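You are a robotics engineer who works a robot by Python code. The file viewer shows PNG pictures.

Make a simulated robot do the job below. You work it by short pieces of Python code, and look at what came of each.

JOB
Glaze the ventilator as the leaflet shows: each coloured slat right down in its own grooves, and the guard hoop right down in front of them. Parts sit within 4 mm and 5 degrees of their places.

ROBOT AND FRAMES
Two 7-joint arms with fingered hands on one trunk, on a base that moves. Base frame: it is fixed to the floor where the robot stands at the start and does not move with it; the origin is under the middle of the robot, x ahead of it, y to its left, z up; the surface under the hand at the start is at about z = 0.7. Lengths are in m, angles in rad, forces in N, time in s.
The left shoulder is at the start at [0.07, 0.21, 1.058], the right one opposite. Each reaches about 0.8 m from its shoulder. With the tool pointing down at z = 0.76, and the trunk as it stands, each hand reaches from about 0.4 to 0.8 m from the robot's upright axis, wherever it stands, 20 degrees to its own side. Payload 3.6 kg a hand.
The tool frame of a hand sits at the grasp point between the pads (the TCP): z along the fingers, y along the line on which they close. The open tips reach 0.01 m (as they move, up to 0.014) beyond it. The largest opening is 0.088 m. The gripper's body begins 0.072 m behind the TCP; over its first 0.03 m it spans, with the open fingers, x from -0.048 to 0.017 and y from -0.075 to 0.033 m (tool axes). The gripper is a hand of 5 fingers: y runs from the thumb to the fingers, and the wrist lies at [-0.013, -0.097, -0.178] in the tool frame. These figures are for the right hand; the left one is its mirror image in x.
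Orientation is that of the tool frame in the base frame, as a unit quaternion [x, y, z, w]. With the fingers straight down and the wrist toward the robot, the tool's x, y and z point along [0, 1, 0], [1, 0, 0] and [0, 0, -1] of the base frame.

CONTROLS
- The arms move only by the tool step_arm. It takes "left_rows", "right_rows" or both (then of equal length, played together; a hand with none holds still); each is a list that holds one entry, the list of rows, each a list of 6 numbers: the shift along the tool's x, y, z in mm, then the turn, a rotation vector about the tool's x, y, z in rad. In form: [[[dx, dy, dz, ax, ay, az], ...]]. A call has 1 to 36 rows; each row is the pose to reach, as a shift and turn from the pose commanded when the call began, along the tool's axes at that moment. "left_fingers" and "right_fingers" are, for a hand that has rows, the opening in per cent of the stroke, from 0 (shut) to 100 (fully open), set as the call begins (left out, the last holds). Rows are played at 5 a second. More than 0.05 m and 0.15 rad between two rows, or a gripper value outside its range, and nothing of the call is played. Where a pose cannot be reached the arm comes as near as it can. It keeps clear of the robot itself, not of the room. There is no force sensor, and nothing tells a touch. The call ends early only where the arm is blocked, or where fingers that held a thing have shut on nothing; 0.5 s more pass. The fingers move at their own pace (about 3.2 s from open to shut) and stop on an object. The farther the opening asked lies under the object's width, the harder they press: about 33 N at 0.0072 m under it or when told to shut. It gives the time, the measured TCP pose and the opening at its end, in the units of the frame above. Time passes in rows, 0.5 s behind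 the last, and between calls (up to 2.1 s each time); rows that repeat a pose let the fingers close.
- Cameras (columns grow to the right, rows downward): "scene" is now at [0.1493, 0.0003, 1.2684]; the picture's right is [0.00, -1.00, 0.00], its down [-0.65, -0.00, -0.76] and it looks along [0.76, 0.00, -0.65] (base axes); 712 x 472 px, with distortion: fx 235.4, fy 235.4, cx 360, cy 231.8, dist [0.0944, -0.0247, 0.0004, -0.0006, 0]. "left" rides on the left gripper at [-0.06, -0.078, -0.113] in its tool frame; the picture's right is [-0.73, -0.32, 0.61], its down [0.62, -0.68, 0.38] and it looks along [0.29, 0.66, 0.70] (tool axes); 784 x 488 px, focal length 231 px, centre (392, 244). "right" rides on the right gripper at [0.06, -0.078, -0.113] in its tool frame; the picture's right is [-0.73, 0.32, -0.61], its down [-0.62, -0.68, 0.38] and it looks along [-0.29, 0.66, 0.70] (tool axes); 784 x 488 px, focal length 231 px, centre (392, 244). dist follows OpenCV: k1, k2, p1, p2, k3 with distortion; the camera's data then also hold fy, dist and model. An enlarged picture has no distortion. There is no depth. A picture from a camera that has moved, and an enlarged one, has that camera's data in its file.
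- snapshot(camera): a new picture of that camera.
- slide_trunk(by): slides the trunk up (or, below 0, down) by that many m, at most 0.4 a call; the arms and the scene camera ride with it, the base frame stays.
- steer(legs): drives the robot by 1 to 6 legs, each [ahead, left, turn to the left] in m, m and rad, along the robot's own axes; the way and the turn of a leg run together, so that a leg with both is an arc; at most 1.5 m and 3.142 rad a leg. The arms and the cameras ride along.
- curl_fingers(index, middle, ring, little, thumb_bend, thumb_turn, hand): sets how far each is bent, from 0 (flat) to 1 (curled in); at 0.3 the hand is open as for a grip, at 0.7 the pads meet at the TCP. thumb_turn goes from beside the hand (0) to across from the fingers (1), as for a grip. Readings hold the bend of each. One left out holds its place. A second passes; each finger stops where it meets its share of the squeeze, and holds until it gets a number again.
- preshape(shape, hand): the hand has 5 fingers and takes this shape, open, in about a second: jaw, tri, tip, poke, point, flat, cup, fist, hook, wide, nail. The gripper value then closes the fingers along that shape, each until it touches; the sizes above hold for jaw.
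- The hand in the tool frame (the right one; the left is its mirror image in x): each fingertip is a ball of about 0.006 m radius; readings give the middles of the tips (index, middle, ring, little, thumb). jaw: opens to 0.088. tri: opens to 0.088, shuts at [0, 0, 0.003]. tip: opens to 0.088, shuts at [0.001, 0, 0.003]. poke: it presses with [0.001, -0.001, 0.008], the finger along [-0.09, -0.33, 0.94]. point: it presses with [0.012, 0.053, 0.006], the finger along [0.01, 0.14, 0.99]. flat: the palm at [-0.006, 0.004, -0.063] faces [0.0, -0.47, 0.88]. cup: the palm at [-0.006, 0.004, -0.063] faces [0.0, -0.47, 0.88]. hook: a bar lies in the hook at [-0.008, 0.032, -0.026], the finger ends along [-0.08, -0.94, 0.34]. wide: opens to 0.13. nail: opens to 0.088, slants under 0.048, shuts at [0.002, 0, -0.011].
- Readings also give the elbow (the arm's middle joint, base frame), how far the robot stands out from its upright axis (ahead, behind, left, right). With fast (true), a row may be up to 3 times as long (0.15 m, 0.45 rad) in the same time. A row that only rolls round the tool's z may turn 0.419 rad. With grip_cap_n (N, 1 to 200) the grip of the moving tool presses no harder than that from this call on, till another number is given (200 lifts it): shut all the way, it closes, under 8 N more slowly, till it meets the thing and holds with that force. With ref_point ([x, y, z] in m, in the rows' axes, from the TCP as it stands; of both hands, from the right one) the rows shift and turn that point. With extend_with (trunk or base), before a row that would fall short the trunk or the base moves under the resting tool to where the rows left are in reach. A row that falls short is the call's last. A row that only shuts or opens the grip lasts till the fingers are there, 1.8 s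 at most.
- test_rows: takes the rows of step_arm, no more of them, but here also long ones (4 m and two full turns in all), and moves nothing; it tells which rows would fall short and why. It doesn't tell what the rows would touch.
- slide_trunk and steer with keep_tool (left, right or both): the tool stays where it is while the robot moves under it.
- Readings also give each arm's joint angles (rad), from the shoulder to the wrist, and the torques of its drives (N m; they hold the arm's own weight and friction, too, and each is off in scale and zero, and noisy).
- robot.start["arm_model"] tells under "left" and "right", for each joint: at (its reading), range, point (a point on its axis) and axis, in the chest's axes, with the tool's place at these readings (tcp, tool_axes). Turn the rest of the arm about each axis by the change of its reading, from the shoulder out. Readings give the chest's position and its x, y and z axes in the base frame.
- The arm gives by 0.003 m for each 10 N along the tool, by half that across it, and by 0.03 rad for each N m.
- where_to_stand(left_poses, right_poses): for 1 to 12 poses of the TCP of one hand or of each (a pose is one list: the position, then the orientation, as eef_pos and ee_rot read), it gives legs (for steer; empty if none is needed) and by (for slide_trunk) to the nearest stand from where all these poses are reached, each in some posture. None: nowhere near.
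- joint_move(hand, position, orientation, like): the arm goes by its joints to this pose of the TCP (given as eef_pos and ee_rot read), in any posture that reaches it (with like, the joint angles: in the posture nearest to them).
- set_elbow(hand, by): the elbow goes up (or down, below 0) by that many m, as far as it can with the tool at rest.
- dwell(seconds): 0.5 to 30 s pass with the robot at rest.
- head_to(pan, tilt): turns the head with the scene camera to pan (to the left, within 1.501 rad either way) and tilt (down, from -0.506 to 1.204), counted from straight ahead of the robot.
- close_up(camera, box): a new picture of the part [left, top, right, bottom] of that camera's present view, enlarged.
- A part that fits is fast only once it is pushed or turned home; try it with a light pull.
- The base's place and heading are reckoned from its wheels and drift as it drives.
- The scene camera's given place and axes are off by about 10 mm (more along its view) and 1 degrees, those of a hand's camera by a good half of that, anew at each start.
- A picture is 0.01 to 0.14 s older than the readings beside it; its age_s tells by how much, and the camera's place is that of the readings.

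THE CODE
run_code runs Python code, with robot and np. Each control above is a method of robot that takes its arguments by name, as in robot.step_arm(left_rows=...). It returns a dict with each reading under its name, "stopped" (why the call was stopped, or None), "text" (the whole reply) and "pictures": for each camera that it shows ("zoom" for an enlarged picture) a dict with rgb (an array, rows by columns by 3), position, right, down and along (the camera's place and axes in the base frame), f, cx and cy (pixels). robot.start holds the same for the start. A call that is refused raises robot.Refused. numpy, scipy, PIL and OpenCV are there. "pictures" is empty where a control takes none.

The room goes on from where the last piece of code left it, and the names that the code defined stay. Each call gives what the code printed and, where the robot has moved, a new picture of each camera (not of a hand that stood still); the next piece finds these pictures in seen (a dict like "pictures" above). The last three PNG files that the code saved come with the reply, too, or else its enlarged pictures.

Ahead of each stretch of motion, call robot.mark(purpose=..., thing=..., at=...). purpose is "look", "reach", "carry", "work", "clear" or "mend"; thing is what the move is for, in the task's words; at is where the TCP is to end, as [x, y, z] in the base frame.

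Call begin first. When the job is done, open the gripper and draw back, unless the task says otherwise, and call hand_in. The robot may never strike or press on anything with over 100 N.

Request:
begin()

```text
The code runs in /workdir/runs/start0.
time: 0.0
left_eef_pos: [0.4221, 0.214, 1.0807]
left_ee_rot: [0.707, 0.707, -0.001, 0.0]
left_gripper_width: 0.0875
left_shape: jaw
left_bend: [0.3, 0.3, 0.3, 0.3, 0.3, 0.97]
left_fingertips: [[-0.0057, 0.0491, 0.0015], [0.0086, 0.0497, 0.0033], [0.0229, 0.0496, -0.0004], [0.0361, 0.048, -0.0154], [0.0003, -0.0499, 0.001]]
left_joint angles: [2.595, 1.075, -1.974, 2.197, 1.676, -1.412, 1.079]
left_joint torques: [6.96, -5.6, 4.56, -2.74, -0.37, 0.24, -0.01]
left_elbow: [0.1709, 0.4665, 1.1953]
right_eef_pos: [0.5434, -0.1922, 1.1111]
right_ee_rot: [0.708, 0.706, -0.001, -0.001]
right_gripper_width: 0.0876
right_shape: jaw
right_bend: [0.3, 0.3, 0.3, 0.3, 0.3, 0.97]
right_fingertips: [[0.0052, 0.0488, 0.0025], [-0.009, 0.0504, 0.0025], [-0.023, 0.0504, -0.0003], [-0.036, 0.0477, -0.0158], [0.0003, -0.0496, 0.0013]]
right_joint angles: [2.269, 0.798, -1.763, 1.695, 1.587, -1.412, 0.894]
right_joint torques: [11.32, -2.16, 5.04, -2.28, -0.35, 0.32, 0.11]
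right_elbow: [0.2517, -0.4082, 1.205]
trunk travel left (down, up): [-0.594, 0.346]
robot x, y, heading: [0.0004, 0.0004, -0.001]
stands out: [0.607, 0.267, 0.537, 0.48]
chest position: [0.0028, -0.0004, 1.0586]
chest axes: [[1.0, 0.0, -0.0023], [0.0, 1.0, -0.0002], [0.0023, 0.0002, 1.0]]
head pan, tilt: [0.0, 0.702]
at 0 s; pictures: scene, right, left
```

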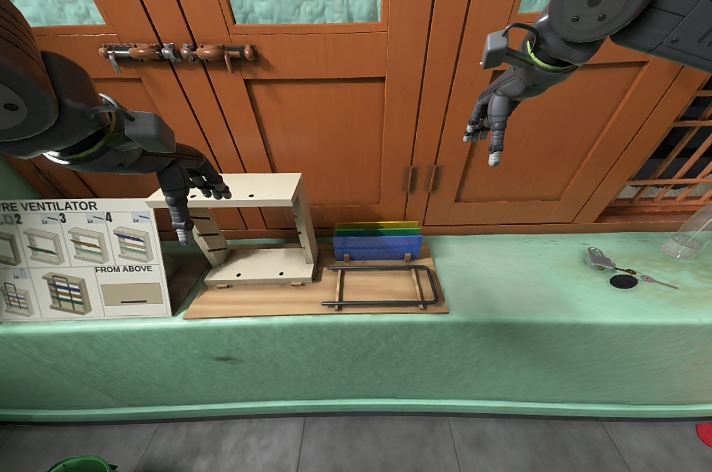

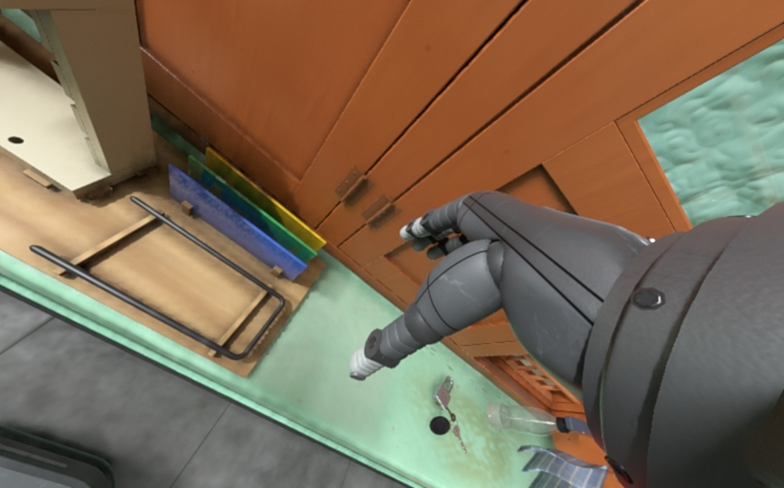

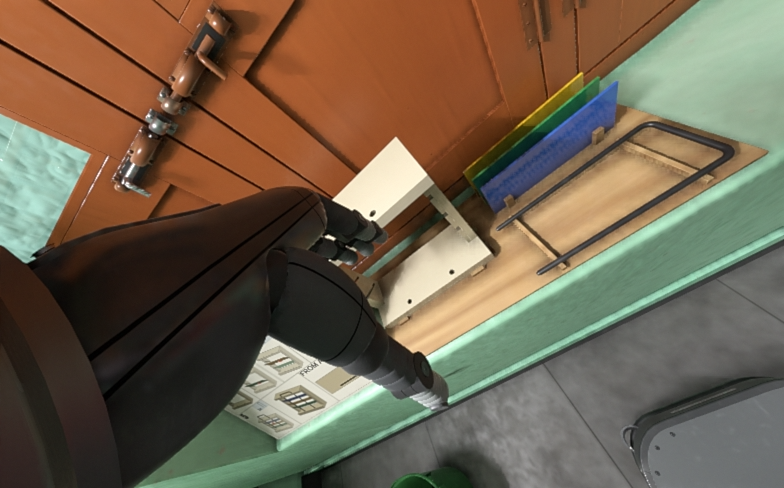

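```python
print(robot.start.keys())
print(robot.start['arm_model'])
from PIL import Image
def save(p,name):
    Image.fromarray(np.asarray(p['rgb']).astype(np.uint8)).save(name)
r=robot.close_up(camera='scene',box=[0,190,180,325])
print({k:(v if k!='rgb' else v.shape) for k,v in r['pictures']['zoom'].items()})
save(r['pictures']['zoom'],'a.png')
r=robot.close_up(camera='scene',box=[140,160,330,300])
save(r['pictures']['zoom'],'b.png')
r=robot.close_up(camera='scene',box=[305,205,460,325])
save(r['pictures']['zoom'],'c.png')
```

```text
dict_keys(['stopped', 'text', 'time', 'left_eef_pos', 'left_ee_rot', 'left_gripper_width', 'left_shape', 'left_bend', 'left_fingertips', 'left_joint angles', 'left_joint torques', 'left_elbow', 'right_eef_pos', 'right_ee_rot', 'right_gripper_width', 'right_shape', 'right_bend', 'right_fingertips', 'right_joint angles', 'right_joint torques', 'right_elbow', 'trunk travel left (down, up)', 'robot x, y, heading', 'stands out', 'chest position', 'chest axes', 'head pan, tilt', 'pictures', 'arm_model'])
{'left': {'at': [2.59496, 1.07442, -1.97467, 2.19719, 1.67482, -1.41249, 1.07809], 'range': [[-1.15192, 2.96706], [-0.40143, 2.56563], [-2.56563, 2.56563], [0.03491, 2.51327], [-2.86234, 2.86234], [-1.41372, 1.41372], [-3.00197, 3.00197]], 'point': [[0.0675, 0.1422, 0.0003], [0.0675, 0.2101, 0.0003], [0.0902, 0.291, 0.0379], [0.1651, 0.4671, 0.1396], [0.2274, 0.3992, 0.1721], [0.3198, 0.2269, 0.2031], [0.3531, 0.2269, 0.1593]], 'axis': [[0.0, -1.0, -0.0002], [-0.8555, -0.0001, 0.5178], [-0.2466, -0.8792, -0.4076], [0.6078, 0.1873, -0.7717], [-0.467, 0.8703, -0.1566], [-0.7019, -0.4725, -0.533], [-0.6047, -0.0001, 0.7964]], 'slides': [False, False, False, False, False, False, False], 'tcp': [0.4174, 0.2143, 0.0257], 'tool_axes': [[0.0003, 1.0, 0.0004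], [1.0, -0.0003, 0.0037], [0.0037, 0.0004, -1.0]]}, 'right': {'at': [2.26875, 0.79709, -1.76348, 1.69471, 1.58668, -1.4118, 0.89343], 'range': [[-1.15192, 2.96706], [-0.40143, 2.56563], [-2.56563, 2.56563], [0.03491, 2.51327], [-2.86234, 2.86234], [-1.41372, 1.41372], [-3.00197, 3.00197]], 'point': [[0.0675, -0.1426, 0.0003], [0.0675, -0.2105, 0.0003], [0.1167, -0.2763, 0.0417], [0.2507, -0.41, 0.1473], [0.3234, -0.3565, 0.1845], [0.4401, -0.2043, 0.2336], [0.4733, -0.2043, 0.1898]], 'axis': [[0.0, -1.0, -0.0002], [0.6444, 0.0002, -0.7647], [0.5344, -0.7154, 0.4502], [-0.5277, 0.1337, 0.8388], [0.5892, 0.7689, 0.2481], [0.6202, -0.6272, 0.4711], [0.6046, -0.0005, -0.7965]], 'slides': [False, False, False, False, False, False, False], 'tcp': [0.5376, -0.1917, 0.0562], 'tool_axes': [[0.0008, 1.0, 0.0], [1.0, -0.0008, 0.0035], [0.0035, 0.0, -1.0]]}}
{'position': array([1.4930e-01, 3.0000e-04, 1.2684e+00]), 'right': array([ 6.e-04, -1.e+00,  2.e-04]), 'down': array([-6.474e-01, -5.000e-04, -7.621e-01]), 'along': array([ 7.621e-01,  3.000e-04, -6.474e-01]), 'f': 870.1, 'cx': 1253.6, 'cy': 147.8, 'age_s': 0.026, 'rgb': (475, 712, 3)}
at 0 s; pictures: a.png, b.png, c.png
```

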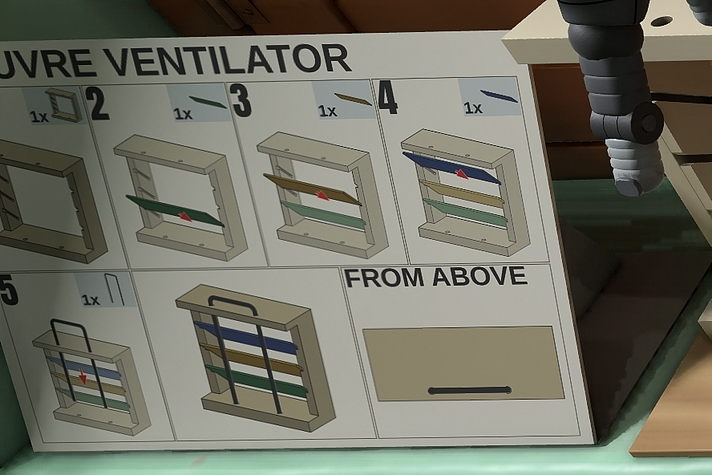

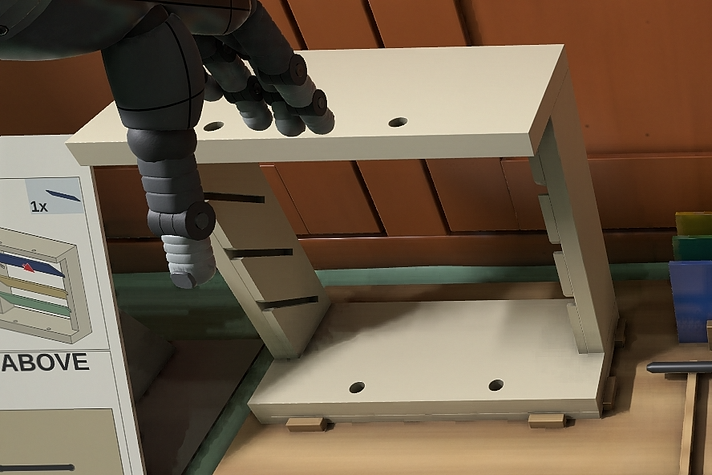

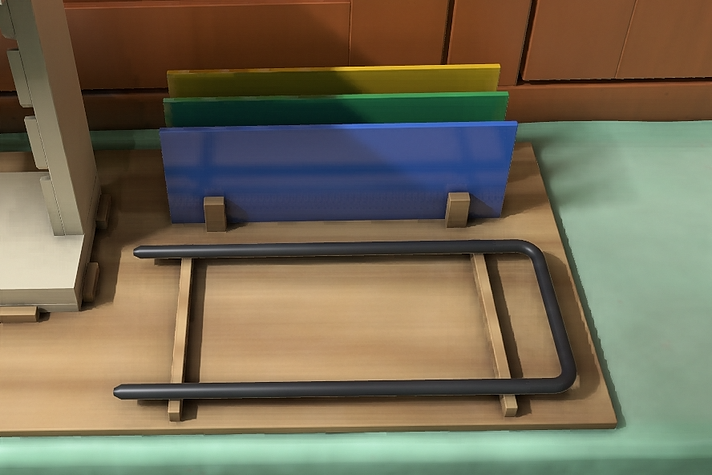

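```python
Z={}
def zoom(cam,box,name):
    r=robot.close_up(camera=cam,box=box)
    p=r['pictures']['zoom']; Z[name]=p
    save(p,name+'.png'); return p
zoom('scene',[15,208,115,275],'a')
zoom('scene',[70,208,170,275],'b')
zoom('scene',[0,260,100,327],'c')
```

```text
at 0 s; pictures: a.png, b.png, c.png
```

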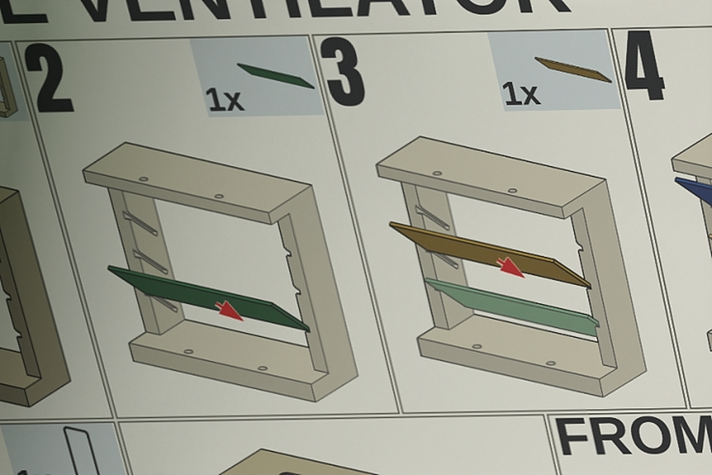

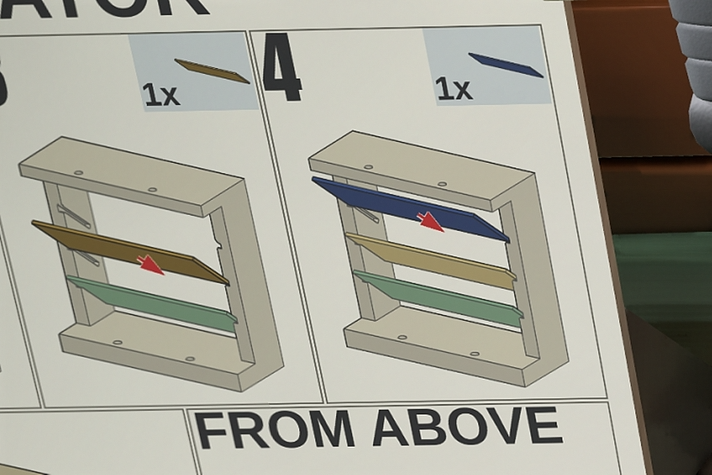

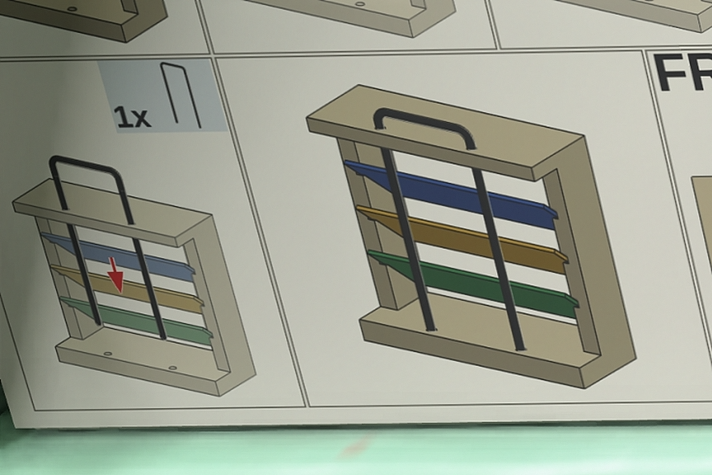

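```python
zoom('scene',[175,195,265,295],'a')
zoom('scene',[255,165,345,295],'b')
zoom('scene',[322,212,440,290],'c')
for k in robot.start['pictures']:
    p=robot.start['pictures'][k]
    print(k,{kk:(v if kk!='rgb' else v.shape) for kk,v in p.items()})
for k in 'abc':
    print(k,{kk:(v if kk!='rgb' else v.shape) for kk,v in Z[k].items()})
Z0=dict(Z)
```

```text
scene {'position': array([1.4930e-01, 3.0000e-04, 1.2684e+00]), 'right': array([ 6.e-04, -1.e+00,  2.e-04]), 'down': array([-6.474e-01, -5.000e-04, -7.621e-01]), 'along': array([ 7.621e-01,  3.000e-04, -6.474e-01]), 'f': 235.4, 'cx': 360.0, 'cy': 231.8, 'fy': 235.4, 'dist': array([ 0.0944, -0.0247,  0.0004, -0.0006,  0.    ]), 'model': 'radial', 'age_s': 0.026, 'rgb': (472, 712, 3)}
right {'position': array([ 0.4658, -0.1307,  1.2245]), 'right': array([ 0.3223, -0.7256,  0.6079]), 'down': array([-0.6822, -0.6232, -0.3822]), 'along': array([ 0.6562, -0.2916, -0.696 ]), 'f': 231.1, 'cx': 392.0, 'cy': 244.0, 'age_s': 0.021, 'rgb': (488, 784, 3)}
left {'position': array([0.345 , 0.1542, 1.1948]), 'right': array([-0.3235, -0.7259, -0.607 ]), 'down': array([-0.6824,  0.6234, -0.3817]), 'along': array([ 0.6554,  0.2908, -0.6971]), 'f': 231.1, 'cx': 392.0, 'cy': 244.0, 'age_s': 0.033, 'rgb': (488, 784, 3)}
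a {'position': array([1.4930e-01, 3.0000e-04, 1.2684e+00]), 'right': array([ 6.e-04, -1.e+00,  2.e-04]), 'down': array([-6.474e-01, -5.000e-04, -7.621e-01]), 'along': array([ 7.621e-01,  3.000e-04, -6.474e-01]), 'f': 1139.1, 'cx': 1008.6, 'cy': 175.1, 'age_s': 0.026, 'rgb': (475, 712, 3)}
b {'position': array([1.4930e-01, 3.0000e-04, 1.2684e+00]), 'right': array([ 6.e-04, -1.e+00,  2.e-04]), 'down': array([-6.474e-01, -5.000e-04, -7.621e-01]), 'along': array([ 7.621e-01,  3.000e-04, -6.474e-01]), 'f': 865.9, 'cx': 573.0, 'cy': 243.8, 'age_s': 0.026, 'rgb': (475, 712, 3)}
c {'position': array([1.4930e-01, 3.0000e-04, 1.2684e+00]), 'right': array([ 6.e-04, -1.e+00,  2.e-04]), 'down': array([-6.474e-01, -5.000e-04, -7.621e-01]), 'along': array([ 7.621e-01,  3.000e-04, -6.474e-01]), 'f': 1432.1, 'cx': 230.4, 'cy': 121.5, 'age_s': 0.026, 'rgb': (475, 712, 3)}
at 0 s; pictures: a.png, b.png, c.png
```

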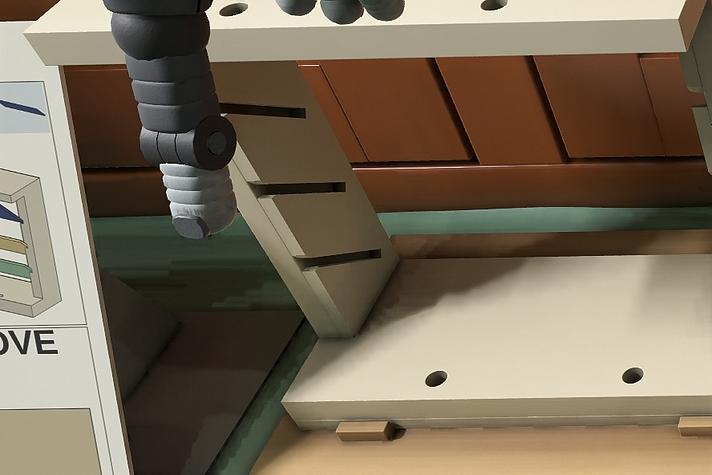

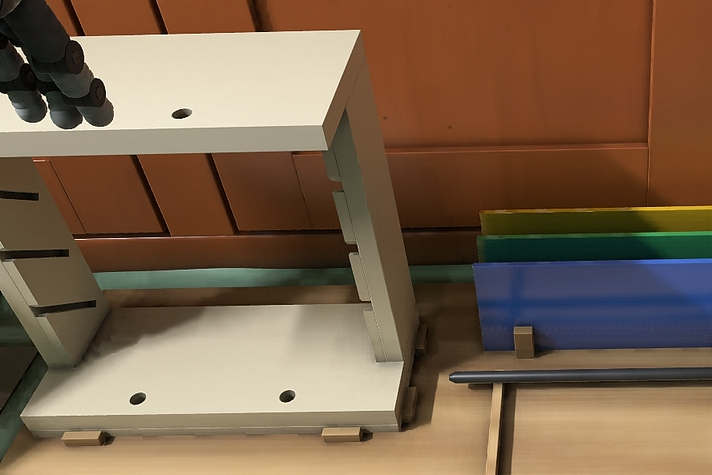

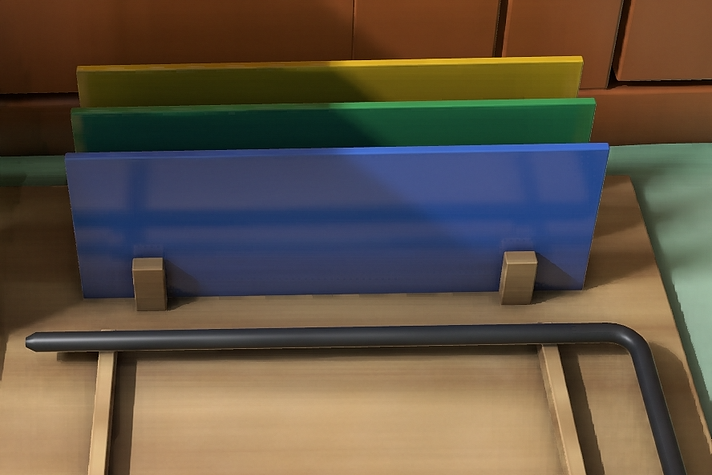

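```python
zoom('right',[0,0,200,210],'d')
zoom('right',[140,120,340,300],'e')
zoom('right',[10,180,310,390],'f')
```

```text
at 0 s; pictures: d.png, e.png, f.png
```

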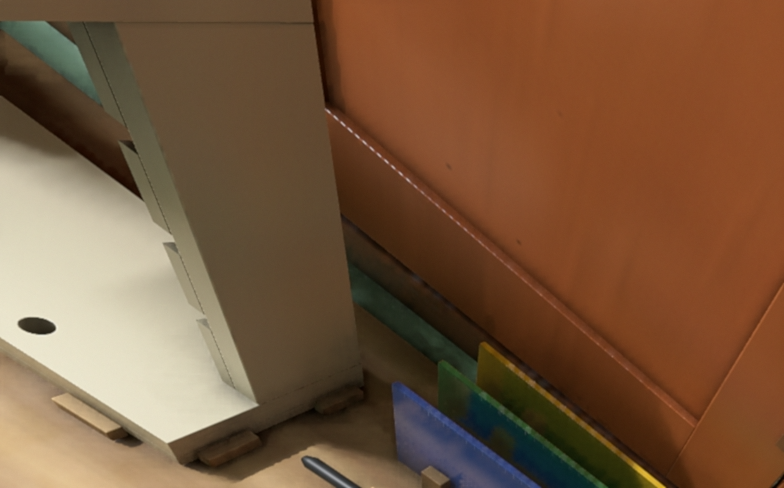

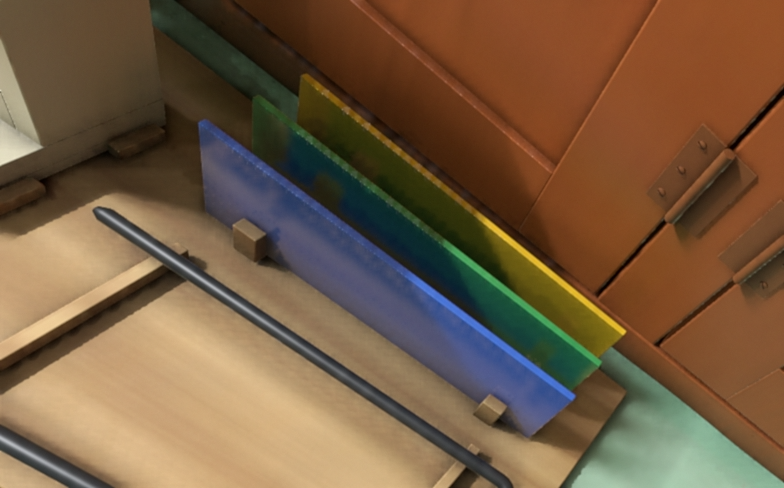

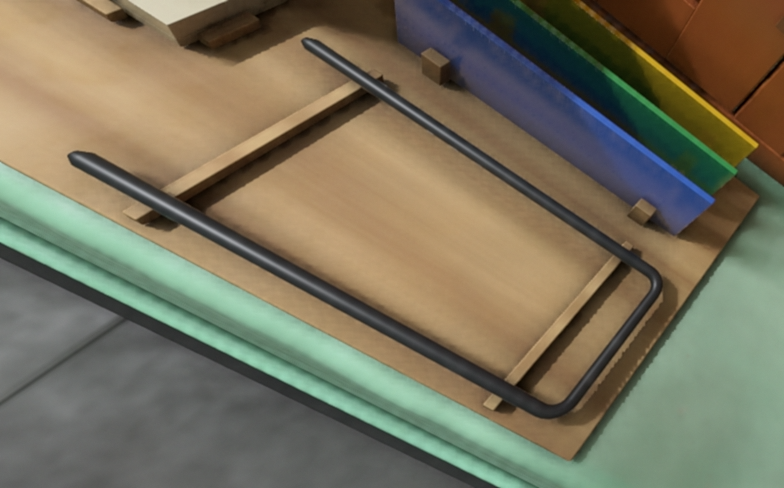

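```python
zoom('left',[320,125,520,335],'g')
zoom('left',[450,60,640,230],'h')
zoom('left',[480,100,750,290],'i')
```

```text
at 0 s; pictures: g.png, h.png, i.png
```

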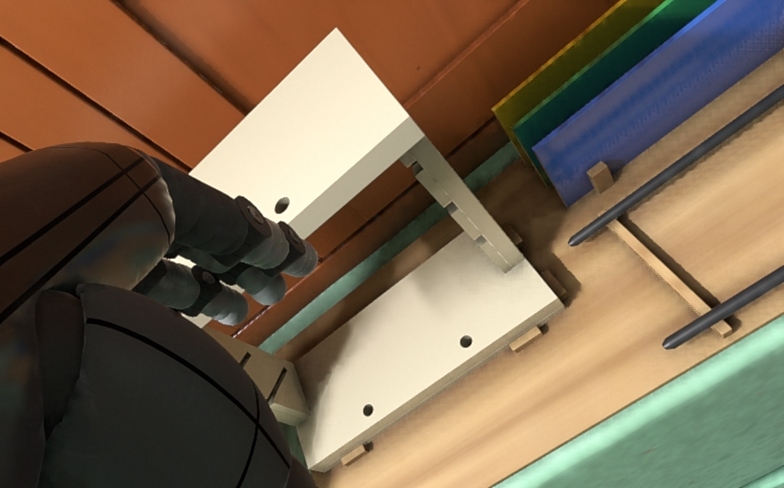

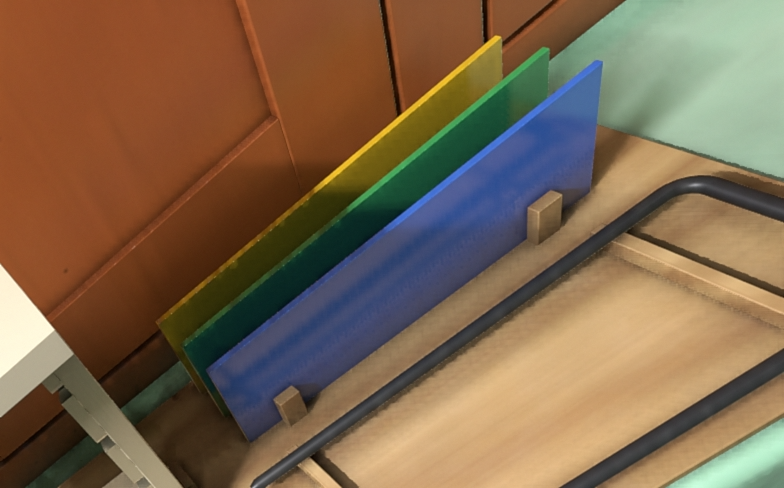

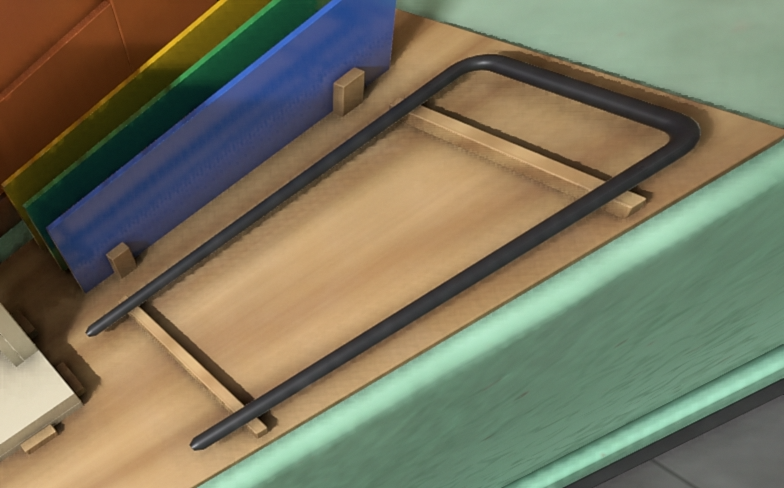

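```python
from scipy.spatial.transform import Rotation as Rot
from scipy.optimize import least_squares
np.set_printoptions(precision=4,suppress=True,linewidth=160)
Z0=dict(Z)
def ray(p,uv):
    d=p['along']+p['right']*(uv[0]-p['cx'])/p['f']+p['down']*(uv[1]-p['cy'])/p['f']
    return np.array(p['position']),d/np.linalg.norm(d)
def tri(rs):
    A=np.zeros((3,3));b=np.zeros(3)
    for o,d in rs:
        M=np.eye(3)-np.outer(d,d);A+=M;b+=M@o
    X=np.linalg.solve(A,b)
    return X,[np.linalg.norm(np.cross(X-o,d)) for o,d in rs]
def proj(p,X):
    v=np.asarray(X)-p['position']
    return np.stack([p['cx']+p['f']*(v@p['right'])/(v@p['along']),p['cy']+p['f']*(v@p['down'])/(v@p['along'])],-1)
obs={'bTL':{'c':(66,155),'e':(200,123),'h':(208,366)},
'bTR':{'c':(608,147),'e':(574,399),'h':(602,64)},
'gTL':{'c':(71,110),'e':(253,99),'h':(184,343)},
'gTR':{'c':(595,102),'e':(601,364),'h':(548,50)},
'yTL':{'c':(77,69),'e':(300,77),'h':(160,323)},
'yTR':{'c':(582,60),'e':(625,333),'h':(501,39)},
'bBL':{'c':(85,298),'e':(205,210),'h':(249,441)},
'bBR':{'c':(584,290),'e':(531,437),'h':(591,188)},
'hFar':{'c':(26,343),'e':(95,211),'i':(88,333)},
'hNear':{'f':(70,158),'i':(192,444)},
'holeBR':{'b':(287,396),'d':(37,325),'g':(466,341)},
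'holeBL':{'b':(137,399),'g':(368,410)},
'holeTR':{'b':(181,113),'g':(282,205)},
'topBackR':{'b':(360,30),'g':(337,28)},
'topFrontR':{'b':(323,125),'g':(409,116)},
'botFrontR':{'b':(398,411),'d':(169,443),'g':(563,302)},
'postFrontR':{'b':(403,361),'d':(258,404),'g':(524,257)},
}
for k,o in obs.items():
    X,e=tri([ray(Z0[n],uv) for n,uv in o.items()])
    print(k,X,np.array(e)*1000)
```

```text
bTL [0.6704 0.087  0.8075] [7.0266 6.5884 2.72  ]
bTR [ 0.6628 -0.1737  0.8106] [8.1805 7.503  9.1698]
gTL [0.703  0.0866 0.8077] [6.0526 6.3849 3.421 ]
gTR [ 0.6968 -0.174   0.811 ] [7.9129 7.4285 8.7214]
yTL [0.7369 0.0868 0.8065] [6.2911 6.4325 4.1562]
yTR [ 0.7299 -0.174   0.8114] [7.7003 7.1521 8.965 ]
bBL [0.6701 0.0886 0.7053] [10.9663  9.1869  5.5146]
bBR [ 0.6635 -0.1755  0.7115] [10.0573  8.9599  8.3438]
hFar [0.625  0.1125 0.7212] [9.8411 8.7321 5.1645]
hNear [0.5035 0.1194 0.7234] [5.0064 5.0064]
holeBR [0.6038 0.2426 0.7268] [12.1778 10.3575  5.6949]
holeBL [0.6356 0.3898 0.6733] [8.0633 8.0633]
holeTR [0.6401 0.2577 0.9659] [1.5071 1.5071]
topBackR [0.7122 0.1502 0.9902] [2.0255 2.0255]
topFrontR [0.5982 0.1524 0.9827] [0.6975 0.6975]
botFrontR [0.5829 0.1504 0.729 ] [12.398  12.4261  9.9656]
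postFrontR [0.6366 0.1518 0.7306] [10.3804  9.1488  4.6803]
at 0 s; pictures: none, as the robot has not moved
```

```python
import cv2, time
S0=robot.start
def tips_world(st,h):
    R=Rot.from_quat(st[h+'_ee_rot']).as_matrix(); return np.array(st[h+'_eef_pos'])+np.array(st[h+'_fingertips'])@R.T
def draw(p,name,pts=(),circles=(),segs=(),col=(255,0,0)):
    im=np.ascontiguousarray(p['rgb']).astype(np.uint8).copy()
    for X in pts:
        u=proj(p,X); cv2.circle(im,(int(u[0]*16),int(u[1]*16)),24,col,-1,cv2.LINE_AA,4)
    for X,r in circles:
        v=X-p['position'];v/=np.linalg.norm(v);a=np.cross(v,[0.3,0.5,0.8]);a/=np.linalg.norm(a);b=np.cross(v,a)
        P=np.array([X+r*(np.cos(t)*a+np.sin(t)*b) for t in np.linspace(0,2*np.pi,40)])
        cv2.polylines(im,[(proj(p,P)*16).astype(np.int32)],True,col,1,cv2.LINE_AA,4)
    for A,B in segs:
        if (np.array(A)-p['position'])@p['along']<0.01 or (np.array(B)-p['position'])@p['along']<0.01: continue
        u=proj(p,np.array([A,B]))
        cv2.polylines(im,[(u*16).astype(np.int32)],False,col,1,cv2.LINE_AA,4)
    Image.fromarray(im).save(name+'.png')
p=zoom('scene',[150,165,270,250],'j'); draw(p,'j',circles=[(X,0.006) for X in tips_world(S0,'left')])
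p=zoom('scene',[430,95,550,175],'k'); draw(p,'k',circles=[(X,0.006) for X in tips_world(S0,'right')])
p=zoom('left',[290,200,490,420],'l'); draw(p,'l',circles=[(X,0.006) for X in tips_world(S0,'left')])
Z0=dict(Z)
print(S0['left_eef_pos'],S0['left_ee_rot'])
```

```text
[0.4221, 0.214, 1.0807] [0.707, 0.707, -0.001, 0.0]
at 0 s; pictures: j.png, k.png, l.png
```

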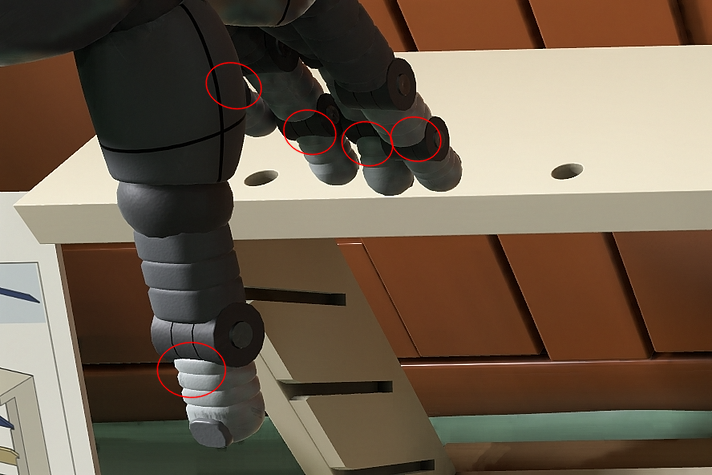

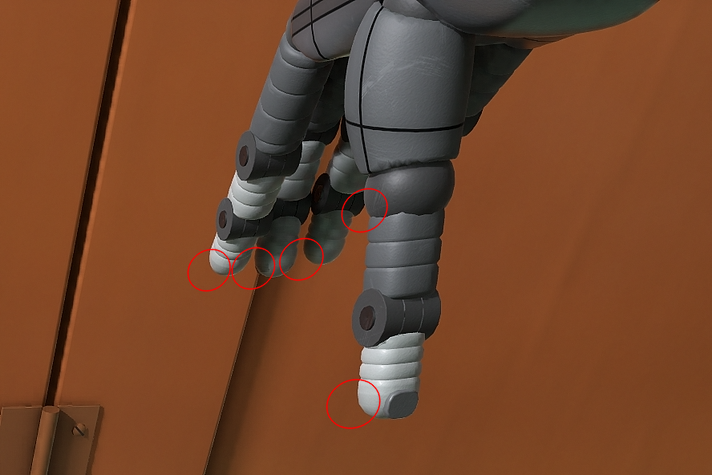

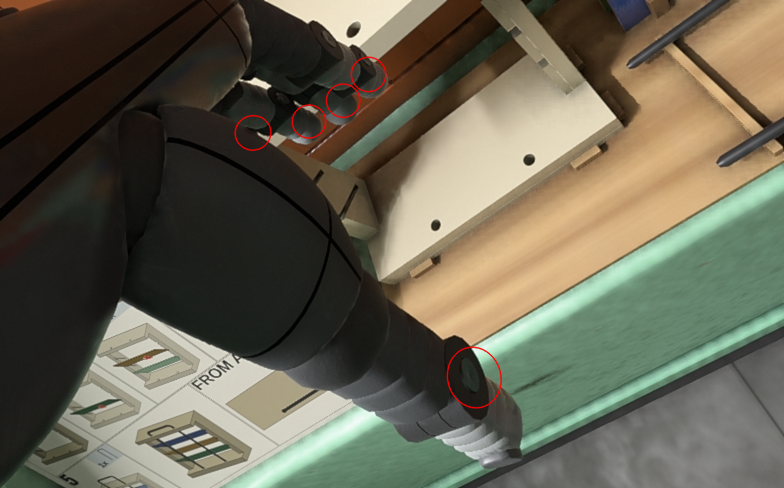

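```python
p=zoom('right',[320,200,500,400],'m'); draw(p,'m',circles=[(X,0.006) for X in tips_world(S0,'right')])
p=zoom('left',[300,205,420,280],'n'); draw(p,'n',circles=[(X,0.006) for X in tips_world(S0,'left')])
p=zoom('left',[370,345,490,420],'o'); draw(p,'o',circles=[(X,0.006) for X in tips_world(S0,'left')])
Z0=dict(Z)
```

```text
at 0 s; pictures: m.png, n.png, o.png
```

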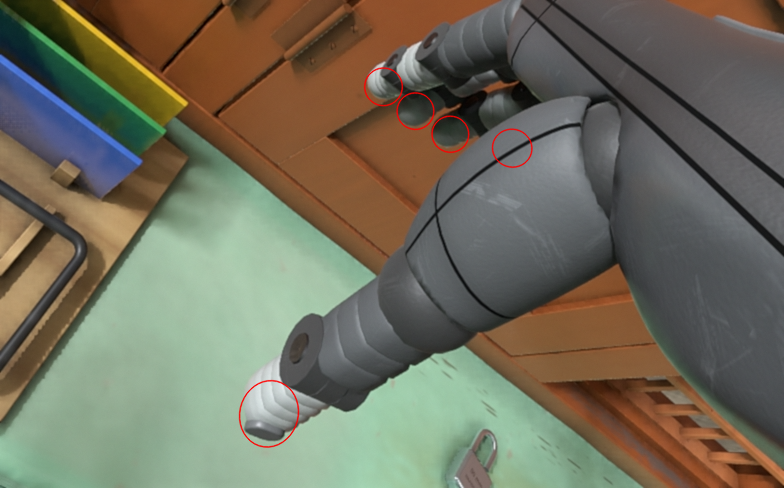

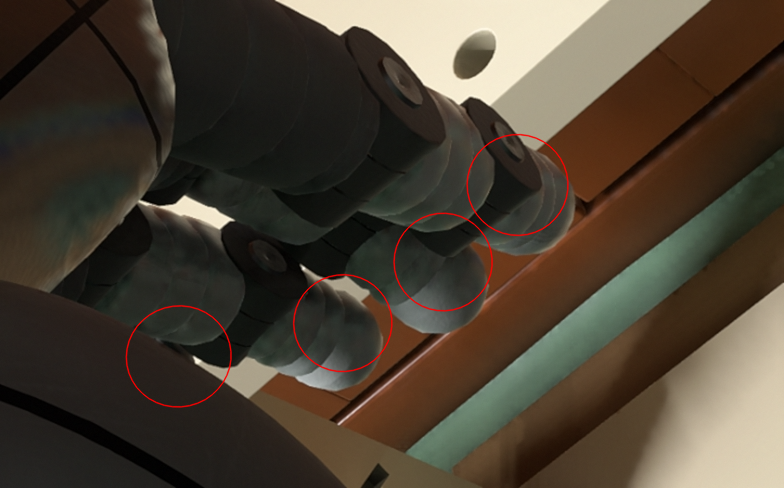

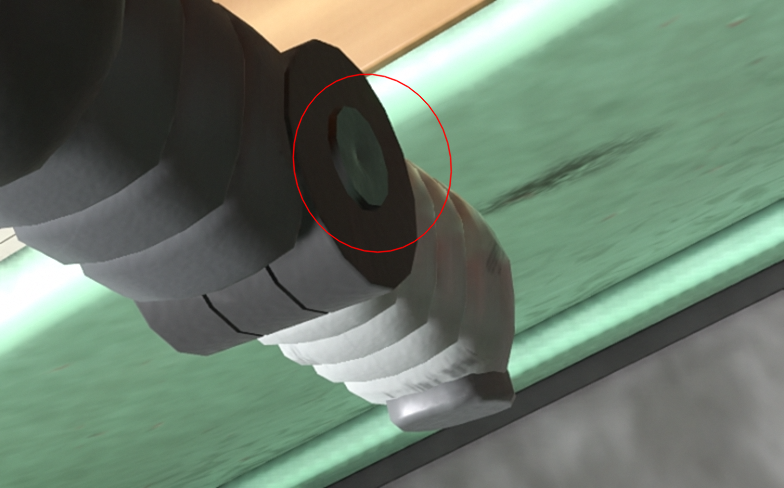

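```python
camof={}
for k in 'abcjk': camof[k]='scene'
for k in 'defm': camof[k]='right'
for k in 'ghilno': camof[k]='left'
for k in camof: Z[k]['cam']=camof[k]
def corr(p,c):
    R=np.stack([p['right'],p['down'],p['along']],1)
    u,s,vt=np.linalg.svd(R);R=u@vt
    q=dict(p);q['position']=np.array(p['position'])+R@c[:3]
    R2=R@Rot.from_rotvec(c[3:6]).as_matrix()
    q['right'],q['down'],q['along']=R2.T
    return q
TL=tips_world(S0,'left');TR=tips_world(S0,'right')
known=[('j',TL[4],(226,418)),('j',TL[0],(437,168)),('j',TL[1],(388,172)),('j',TL[2],(333,162)),('j',TL[3],(256,116)),
('k',TR[4],(387,392)),('k',TR[0],(229,255)),('k',TR[1],(275,257)),('k',TR[2],(323,244)),
('n',TL[0],(524,205)),('n',TL[1],(437,283)),('n',TL[2],(333,341)),('o',TL[4],(425,315)),
('m',TR[0],(383,83)),('m',TR[1],(416,107)),('m',TR[2],(451,131)),('m',TR[4],(272,405))]
names=list(obs)
cams=['scene','left','right']
def unpack(x):
    C={c:x[6*i:6*i+6] for i,c in enumerate(cams)}
    P={n:x[18+3*i:21+3*i] for i,n in enumerate(names)}
    return C,P
def res(x):
    C,P=unpack(x);r=[]
    Q={k:corr(Z[k],C[camof[k]]) for k in camof}
    for n in names:
        for k,uv in obs[n].items(): r+=list((proj(Q[k],P[n])-uv)/1.5)
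    for k,X,uv in known:
        s=Q[k]['f']*0.001/np.linalg.norm(X-Q[k]['position'])
        r+=list((proj(Q[k],X)-uv)/s)
    for c in cams:
        s=1 if c=='scene' else 0.6
        r+=list(C[c]/(s*np.array([.008,.008,.015,.015,.015,.015])))
    zs=[P[n][2] for n in ['bTL','bTR','gTL','gTR','yTL','yTR']]
    r+=list((np.array(zs)-np.mean(zs))/0.0005)
    zs=[P[n][2] for n in ['holeBR','holeBL','botFrontR','postFrontR']]
    r+=list((np.array(zs)-np.mean(zs))/0.0003)
    zs=[P[n][2] for n in ['holeTR','topBackR','topFrontR']]
    r+=list((np.array(zs)-np.mean(zs))/0.0003)
    r+=list((P['holeTR']-P['holeBR'])[:2]/0.0003)+list((P['topFrontR']-P['botFrontR'])[:2]/0.0003)
    return np.array(r)
x0=np.concatenate([np.zeros(18)]+[tri([ray(Z[n],uv) for n,uv in obs[k].items()])[0] for k in names])
s=least_squares(res,x0,loss='soft_l1',x_scale=0.01)
C,P=unpack(s.x)
print(C);print(s.cost,np.round(s.fun,1))
for n in names: print(n,P[n])
```

```text
{'scene': array([-0.0073, -0.0065,  0.0023, -0.0092, -0.0036,  0.0251]), 'left': array([-0.0031, -0.0027,  0.0132, -0.0002,  0.0085, -0.0153]), 'right': array([-0.002 ,  0.0006, -0.0004, -0.0039,  0.0093, -0.0076])}
30.978183854093206 [ 0.2  0.2  0.5 -1.1  0.6  2.6  0.1  0.7 -0.3 -0.2 -0.4 -1.   1.   0.7  0.3 -1.  -0.3  1.3 -0.3  0.1 -0.3  0.1 -0.  -0.8  0.3  0.6 -0.  -0.9 -0.  -0.3 -0.2
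  0.2 -0.5  0.1 -0.2 -1.2 -1.1 -0.9  0.4  0.8  0.7  0.5 -0.  -1.2  0.2  0.7  0.2  1.3  0.5 -0.2 -0.1 -0.1 -0.2  0.9  0.1 -0.8  0.8  0.5 -0.2 -0.2 -0.4  0.9
 -0.8 -0.4 -0.2  0.2  0.1 -0.4  0.5 -0.2 -0.3 -0.1  0.2 -0.  -0.1  0.2  0.4  0.   0.3 -0.1 -2.3 -0.2 -0.4  1.4 -4.2 -3.2 -0.3  0.1  0.5  0.5 -0.4  1.1 -0.1
 -1.9  0.2 -0.2  0.3  0.4 -0.6  0.4 -0.6  1.  -0.6 -0.   0.5  0.5  0.  -1.3  0.2 -0.3  0.3 -0.4  0.8 -0.   0.3  0.7 -0.6 -0.7  0.4 -0.1 -0.1  0.1 -0.3 -0.2
 -0.1  0.2 -0.9 -0.8  0.2 -0.6 -0.2  1.7 -0.6 -0.6  1.5 -0.   0.9 -1.7 -0.4  0.1 -0.  -0.4  1.  -0.8  0.2 -0.   0.2 -0.2 -0.  -0.2 -0.   0.  -0.1  0.1 -0.1
  0.   0.1 -0.1  0.1  0.   0.3]
bTL [0.676  0.0912 0.802 ]
bTR [ 0.6717 -0.1731  0.8019]
gTL [0.7093 0.0905 0.802 ]
gTR [ 0.7065 -0.1737  0.8018]
yTL [0.7427 0.0903 0.8019]
yTR [ 0.7405 -0.1739  0.8018]
bBL [0.6748 0.0918 0.7007]
bBR [ 0.6719 -0.1755  0.7011]
hFar [0.6296 0.1159 0.7173]
hNear [0.5076 0.1159 0.722 ]
holeBR [0.6073 0.2449 0.7257]
holeBL [0.6073 0.3665 0.7258]
holeTR [0.6073 0.2449 0.9935]
topBackR [0.7096 0.1542 0.9935]
topFrontR [0.5896 0.1551 0.9935]
botFrontR [0.5896 0.1551 0.7257]
postFrontR [0.6415 0.1557 0.7258]
at 0 s; pictures: none, as the robot has not moved
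```

```python
def zoom(cam,box,name,sv=True):
    r=robot.close_up(camera=cam,box=[float(b) for b in box])
    p=dict(r['pictures']['zoom']); p['cam']=cam; Z[name]=p
    if sv: save(p,name+'.png')
    return p
def cz(n): return corr(Z[n],C[Z[n]['cam']])
p=zoom('scene',[198,240,238,268],'g1')
p=zoom('scene',[186,210,230,242],'g2')
p=zoom('scene',[280,205,335,268],'g3')
print(Z['g1']['f'],Z['g2']['f'],Z['g3']['f'])
```

```text
3953.1 3584.9 1779.4
at 0 s; pictures: g1.png, g2.png, g3.png
```

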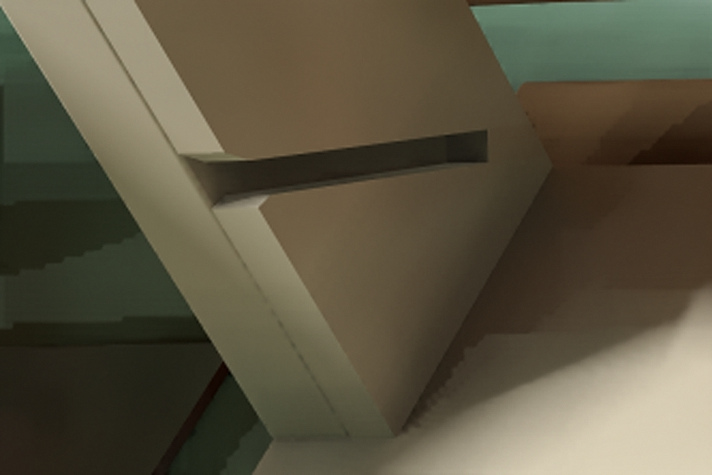

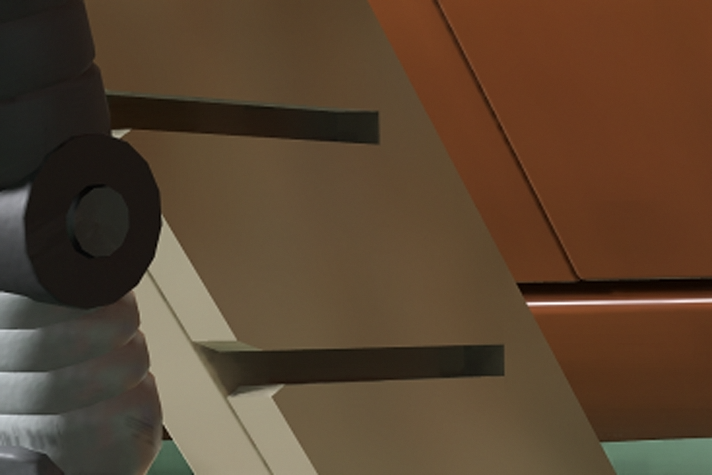

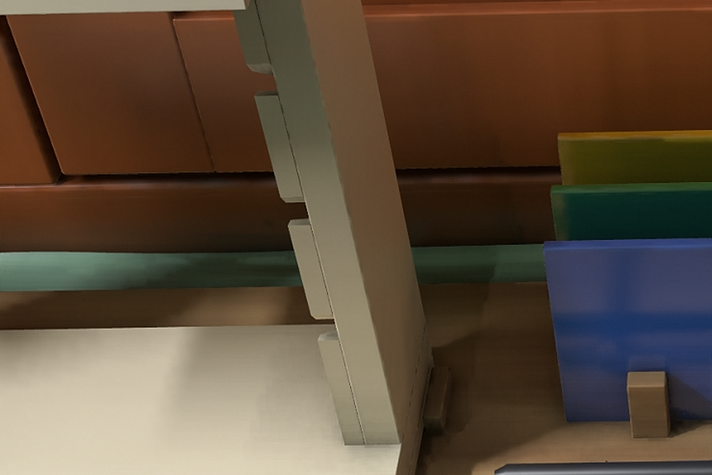

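```python
p=zoom('left',[415,175,500,260],'g4')
p=zoom('left',[340,255,400,325],'g5')
p=zoom('right',[30,45,130,185],'g6')
```

```text
at 0 s; pictures: g4.png, g5.png, g6.png
```

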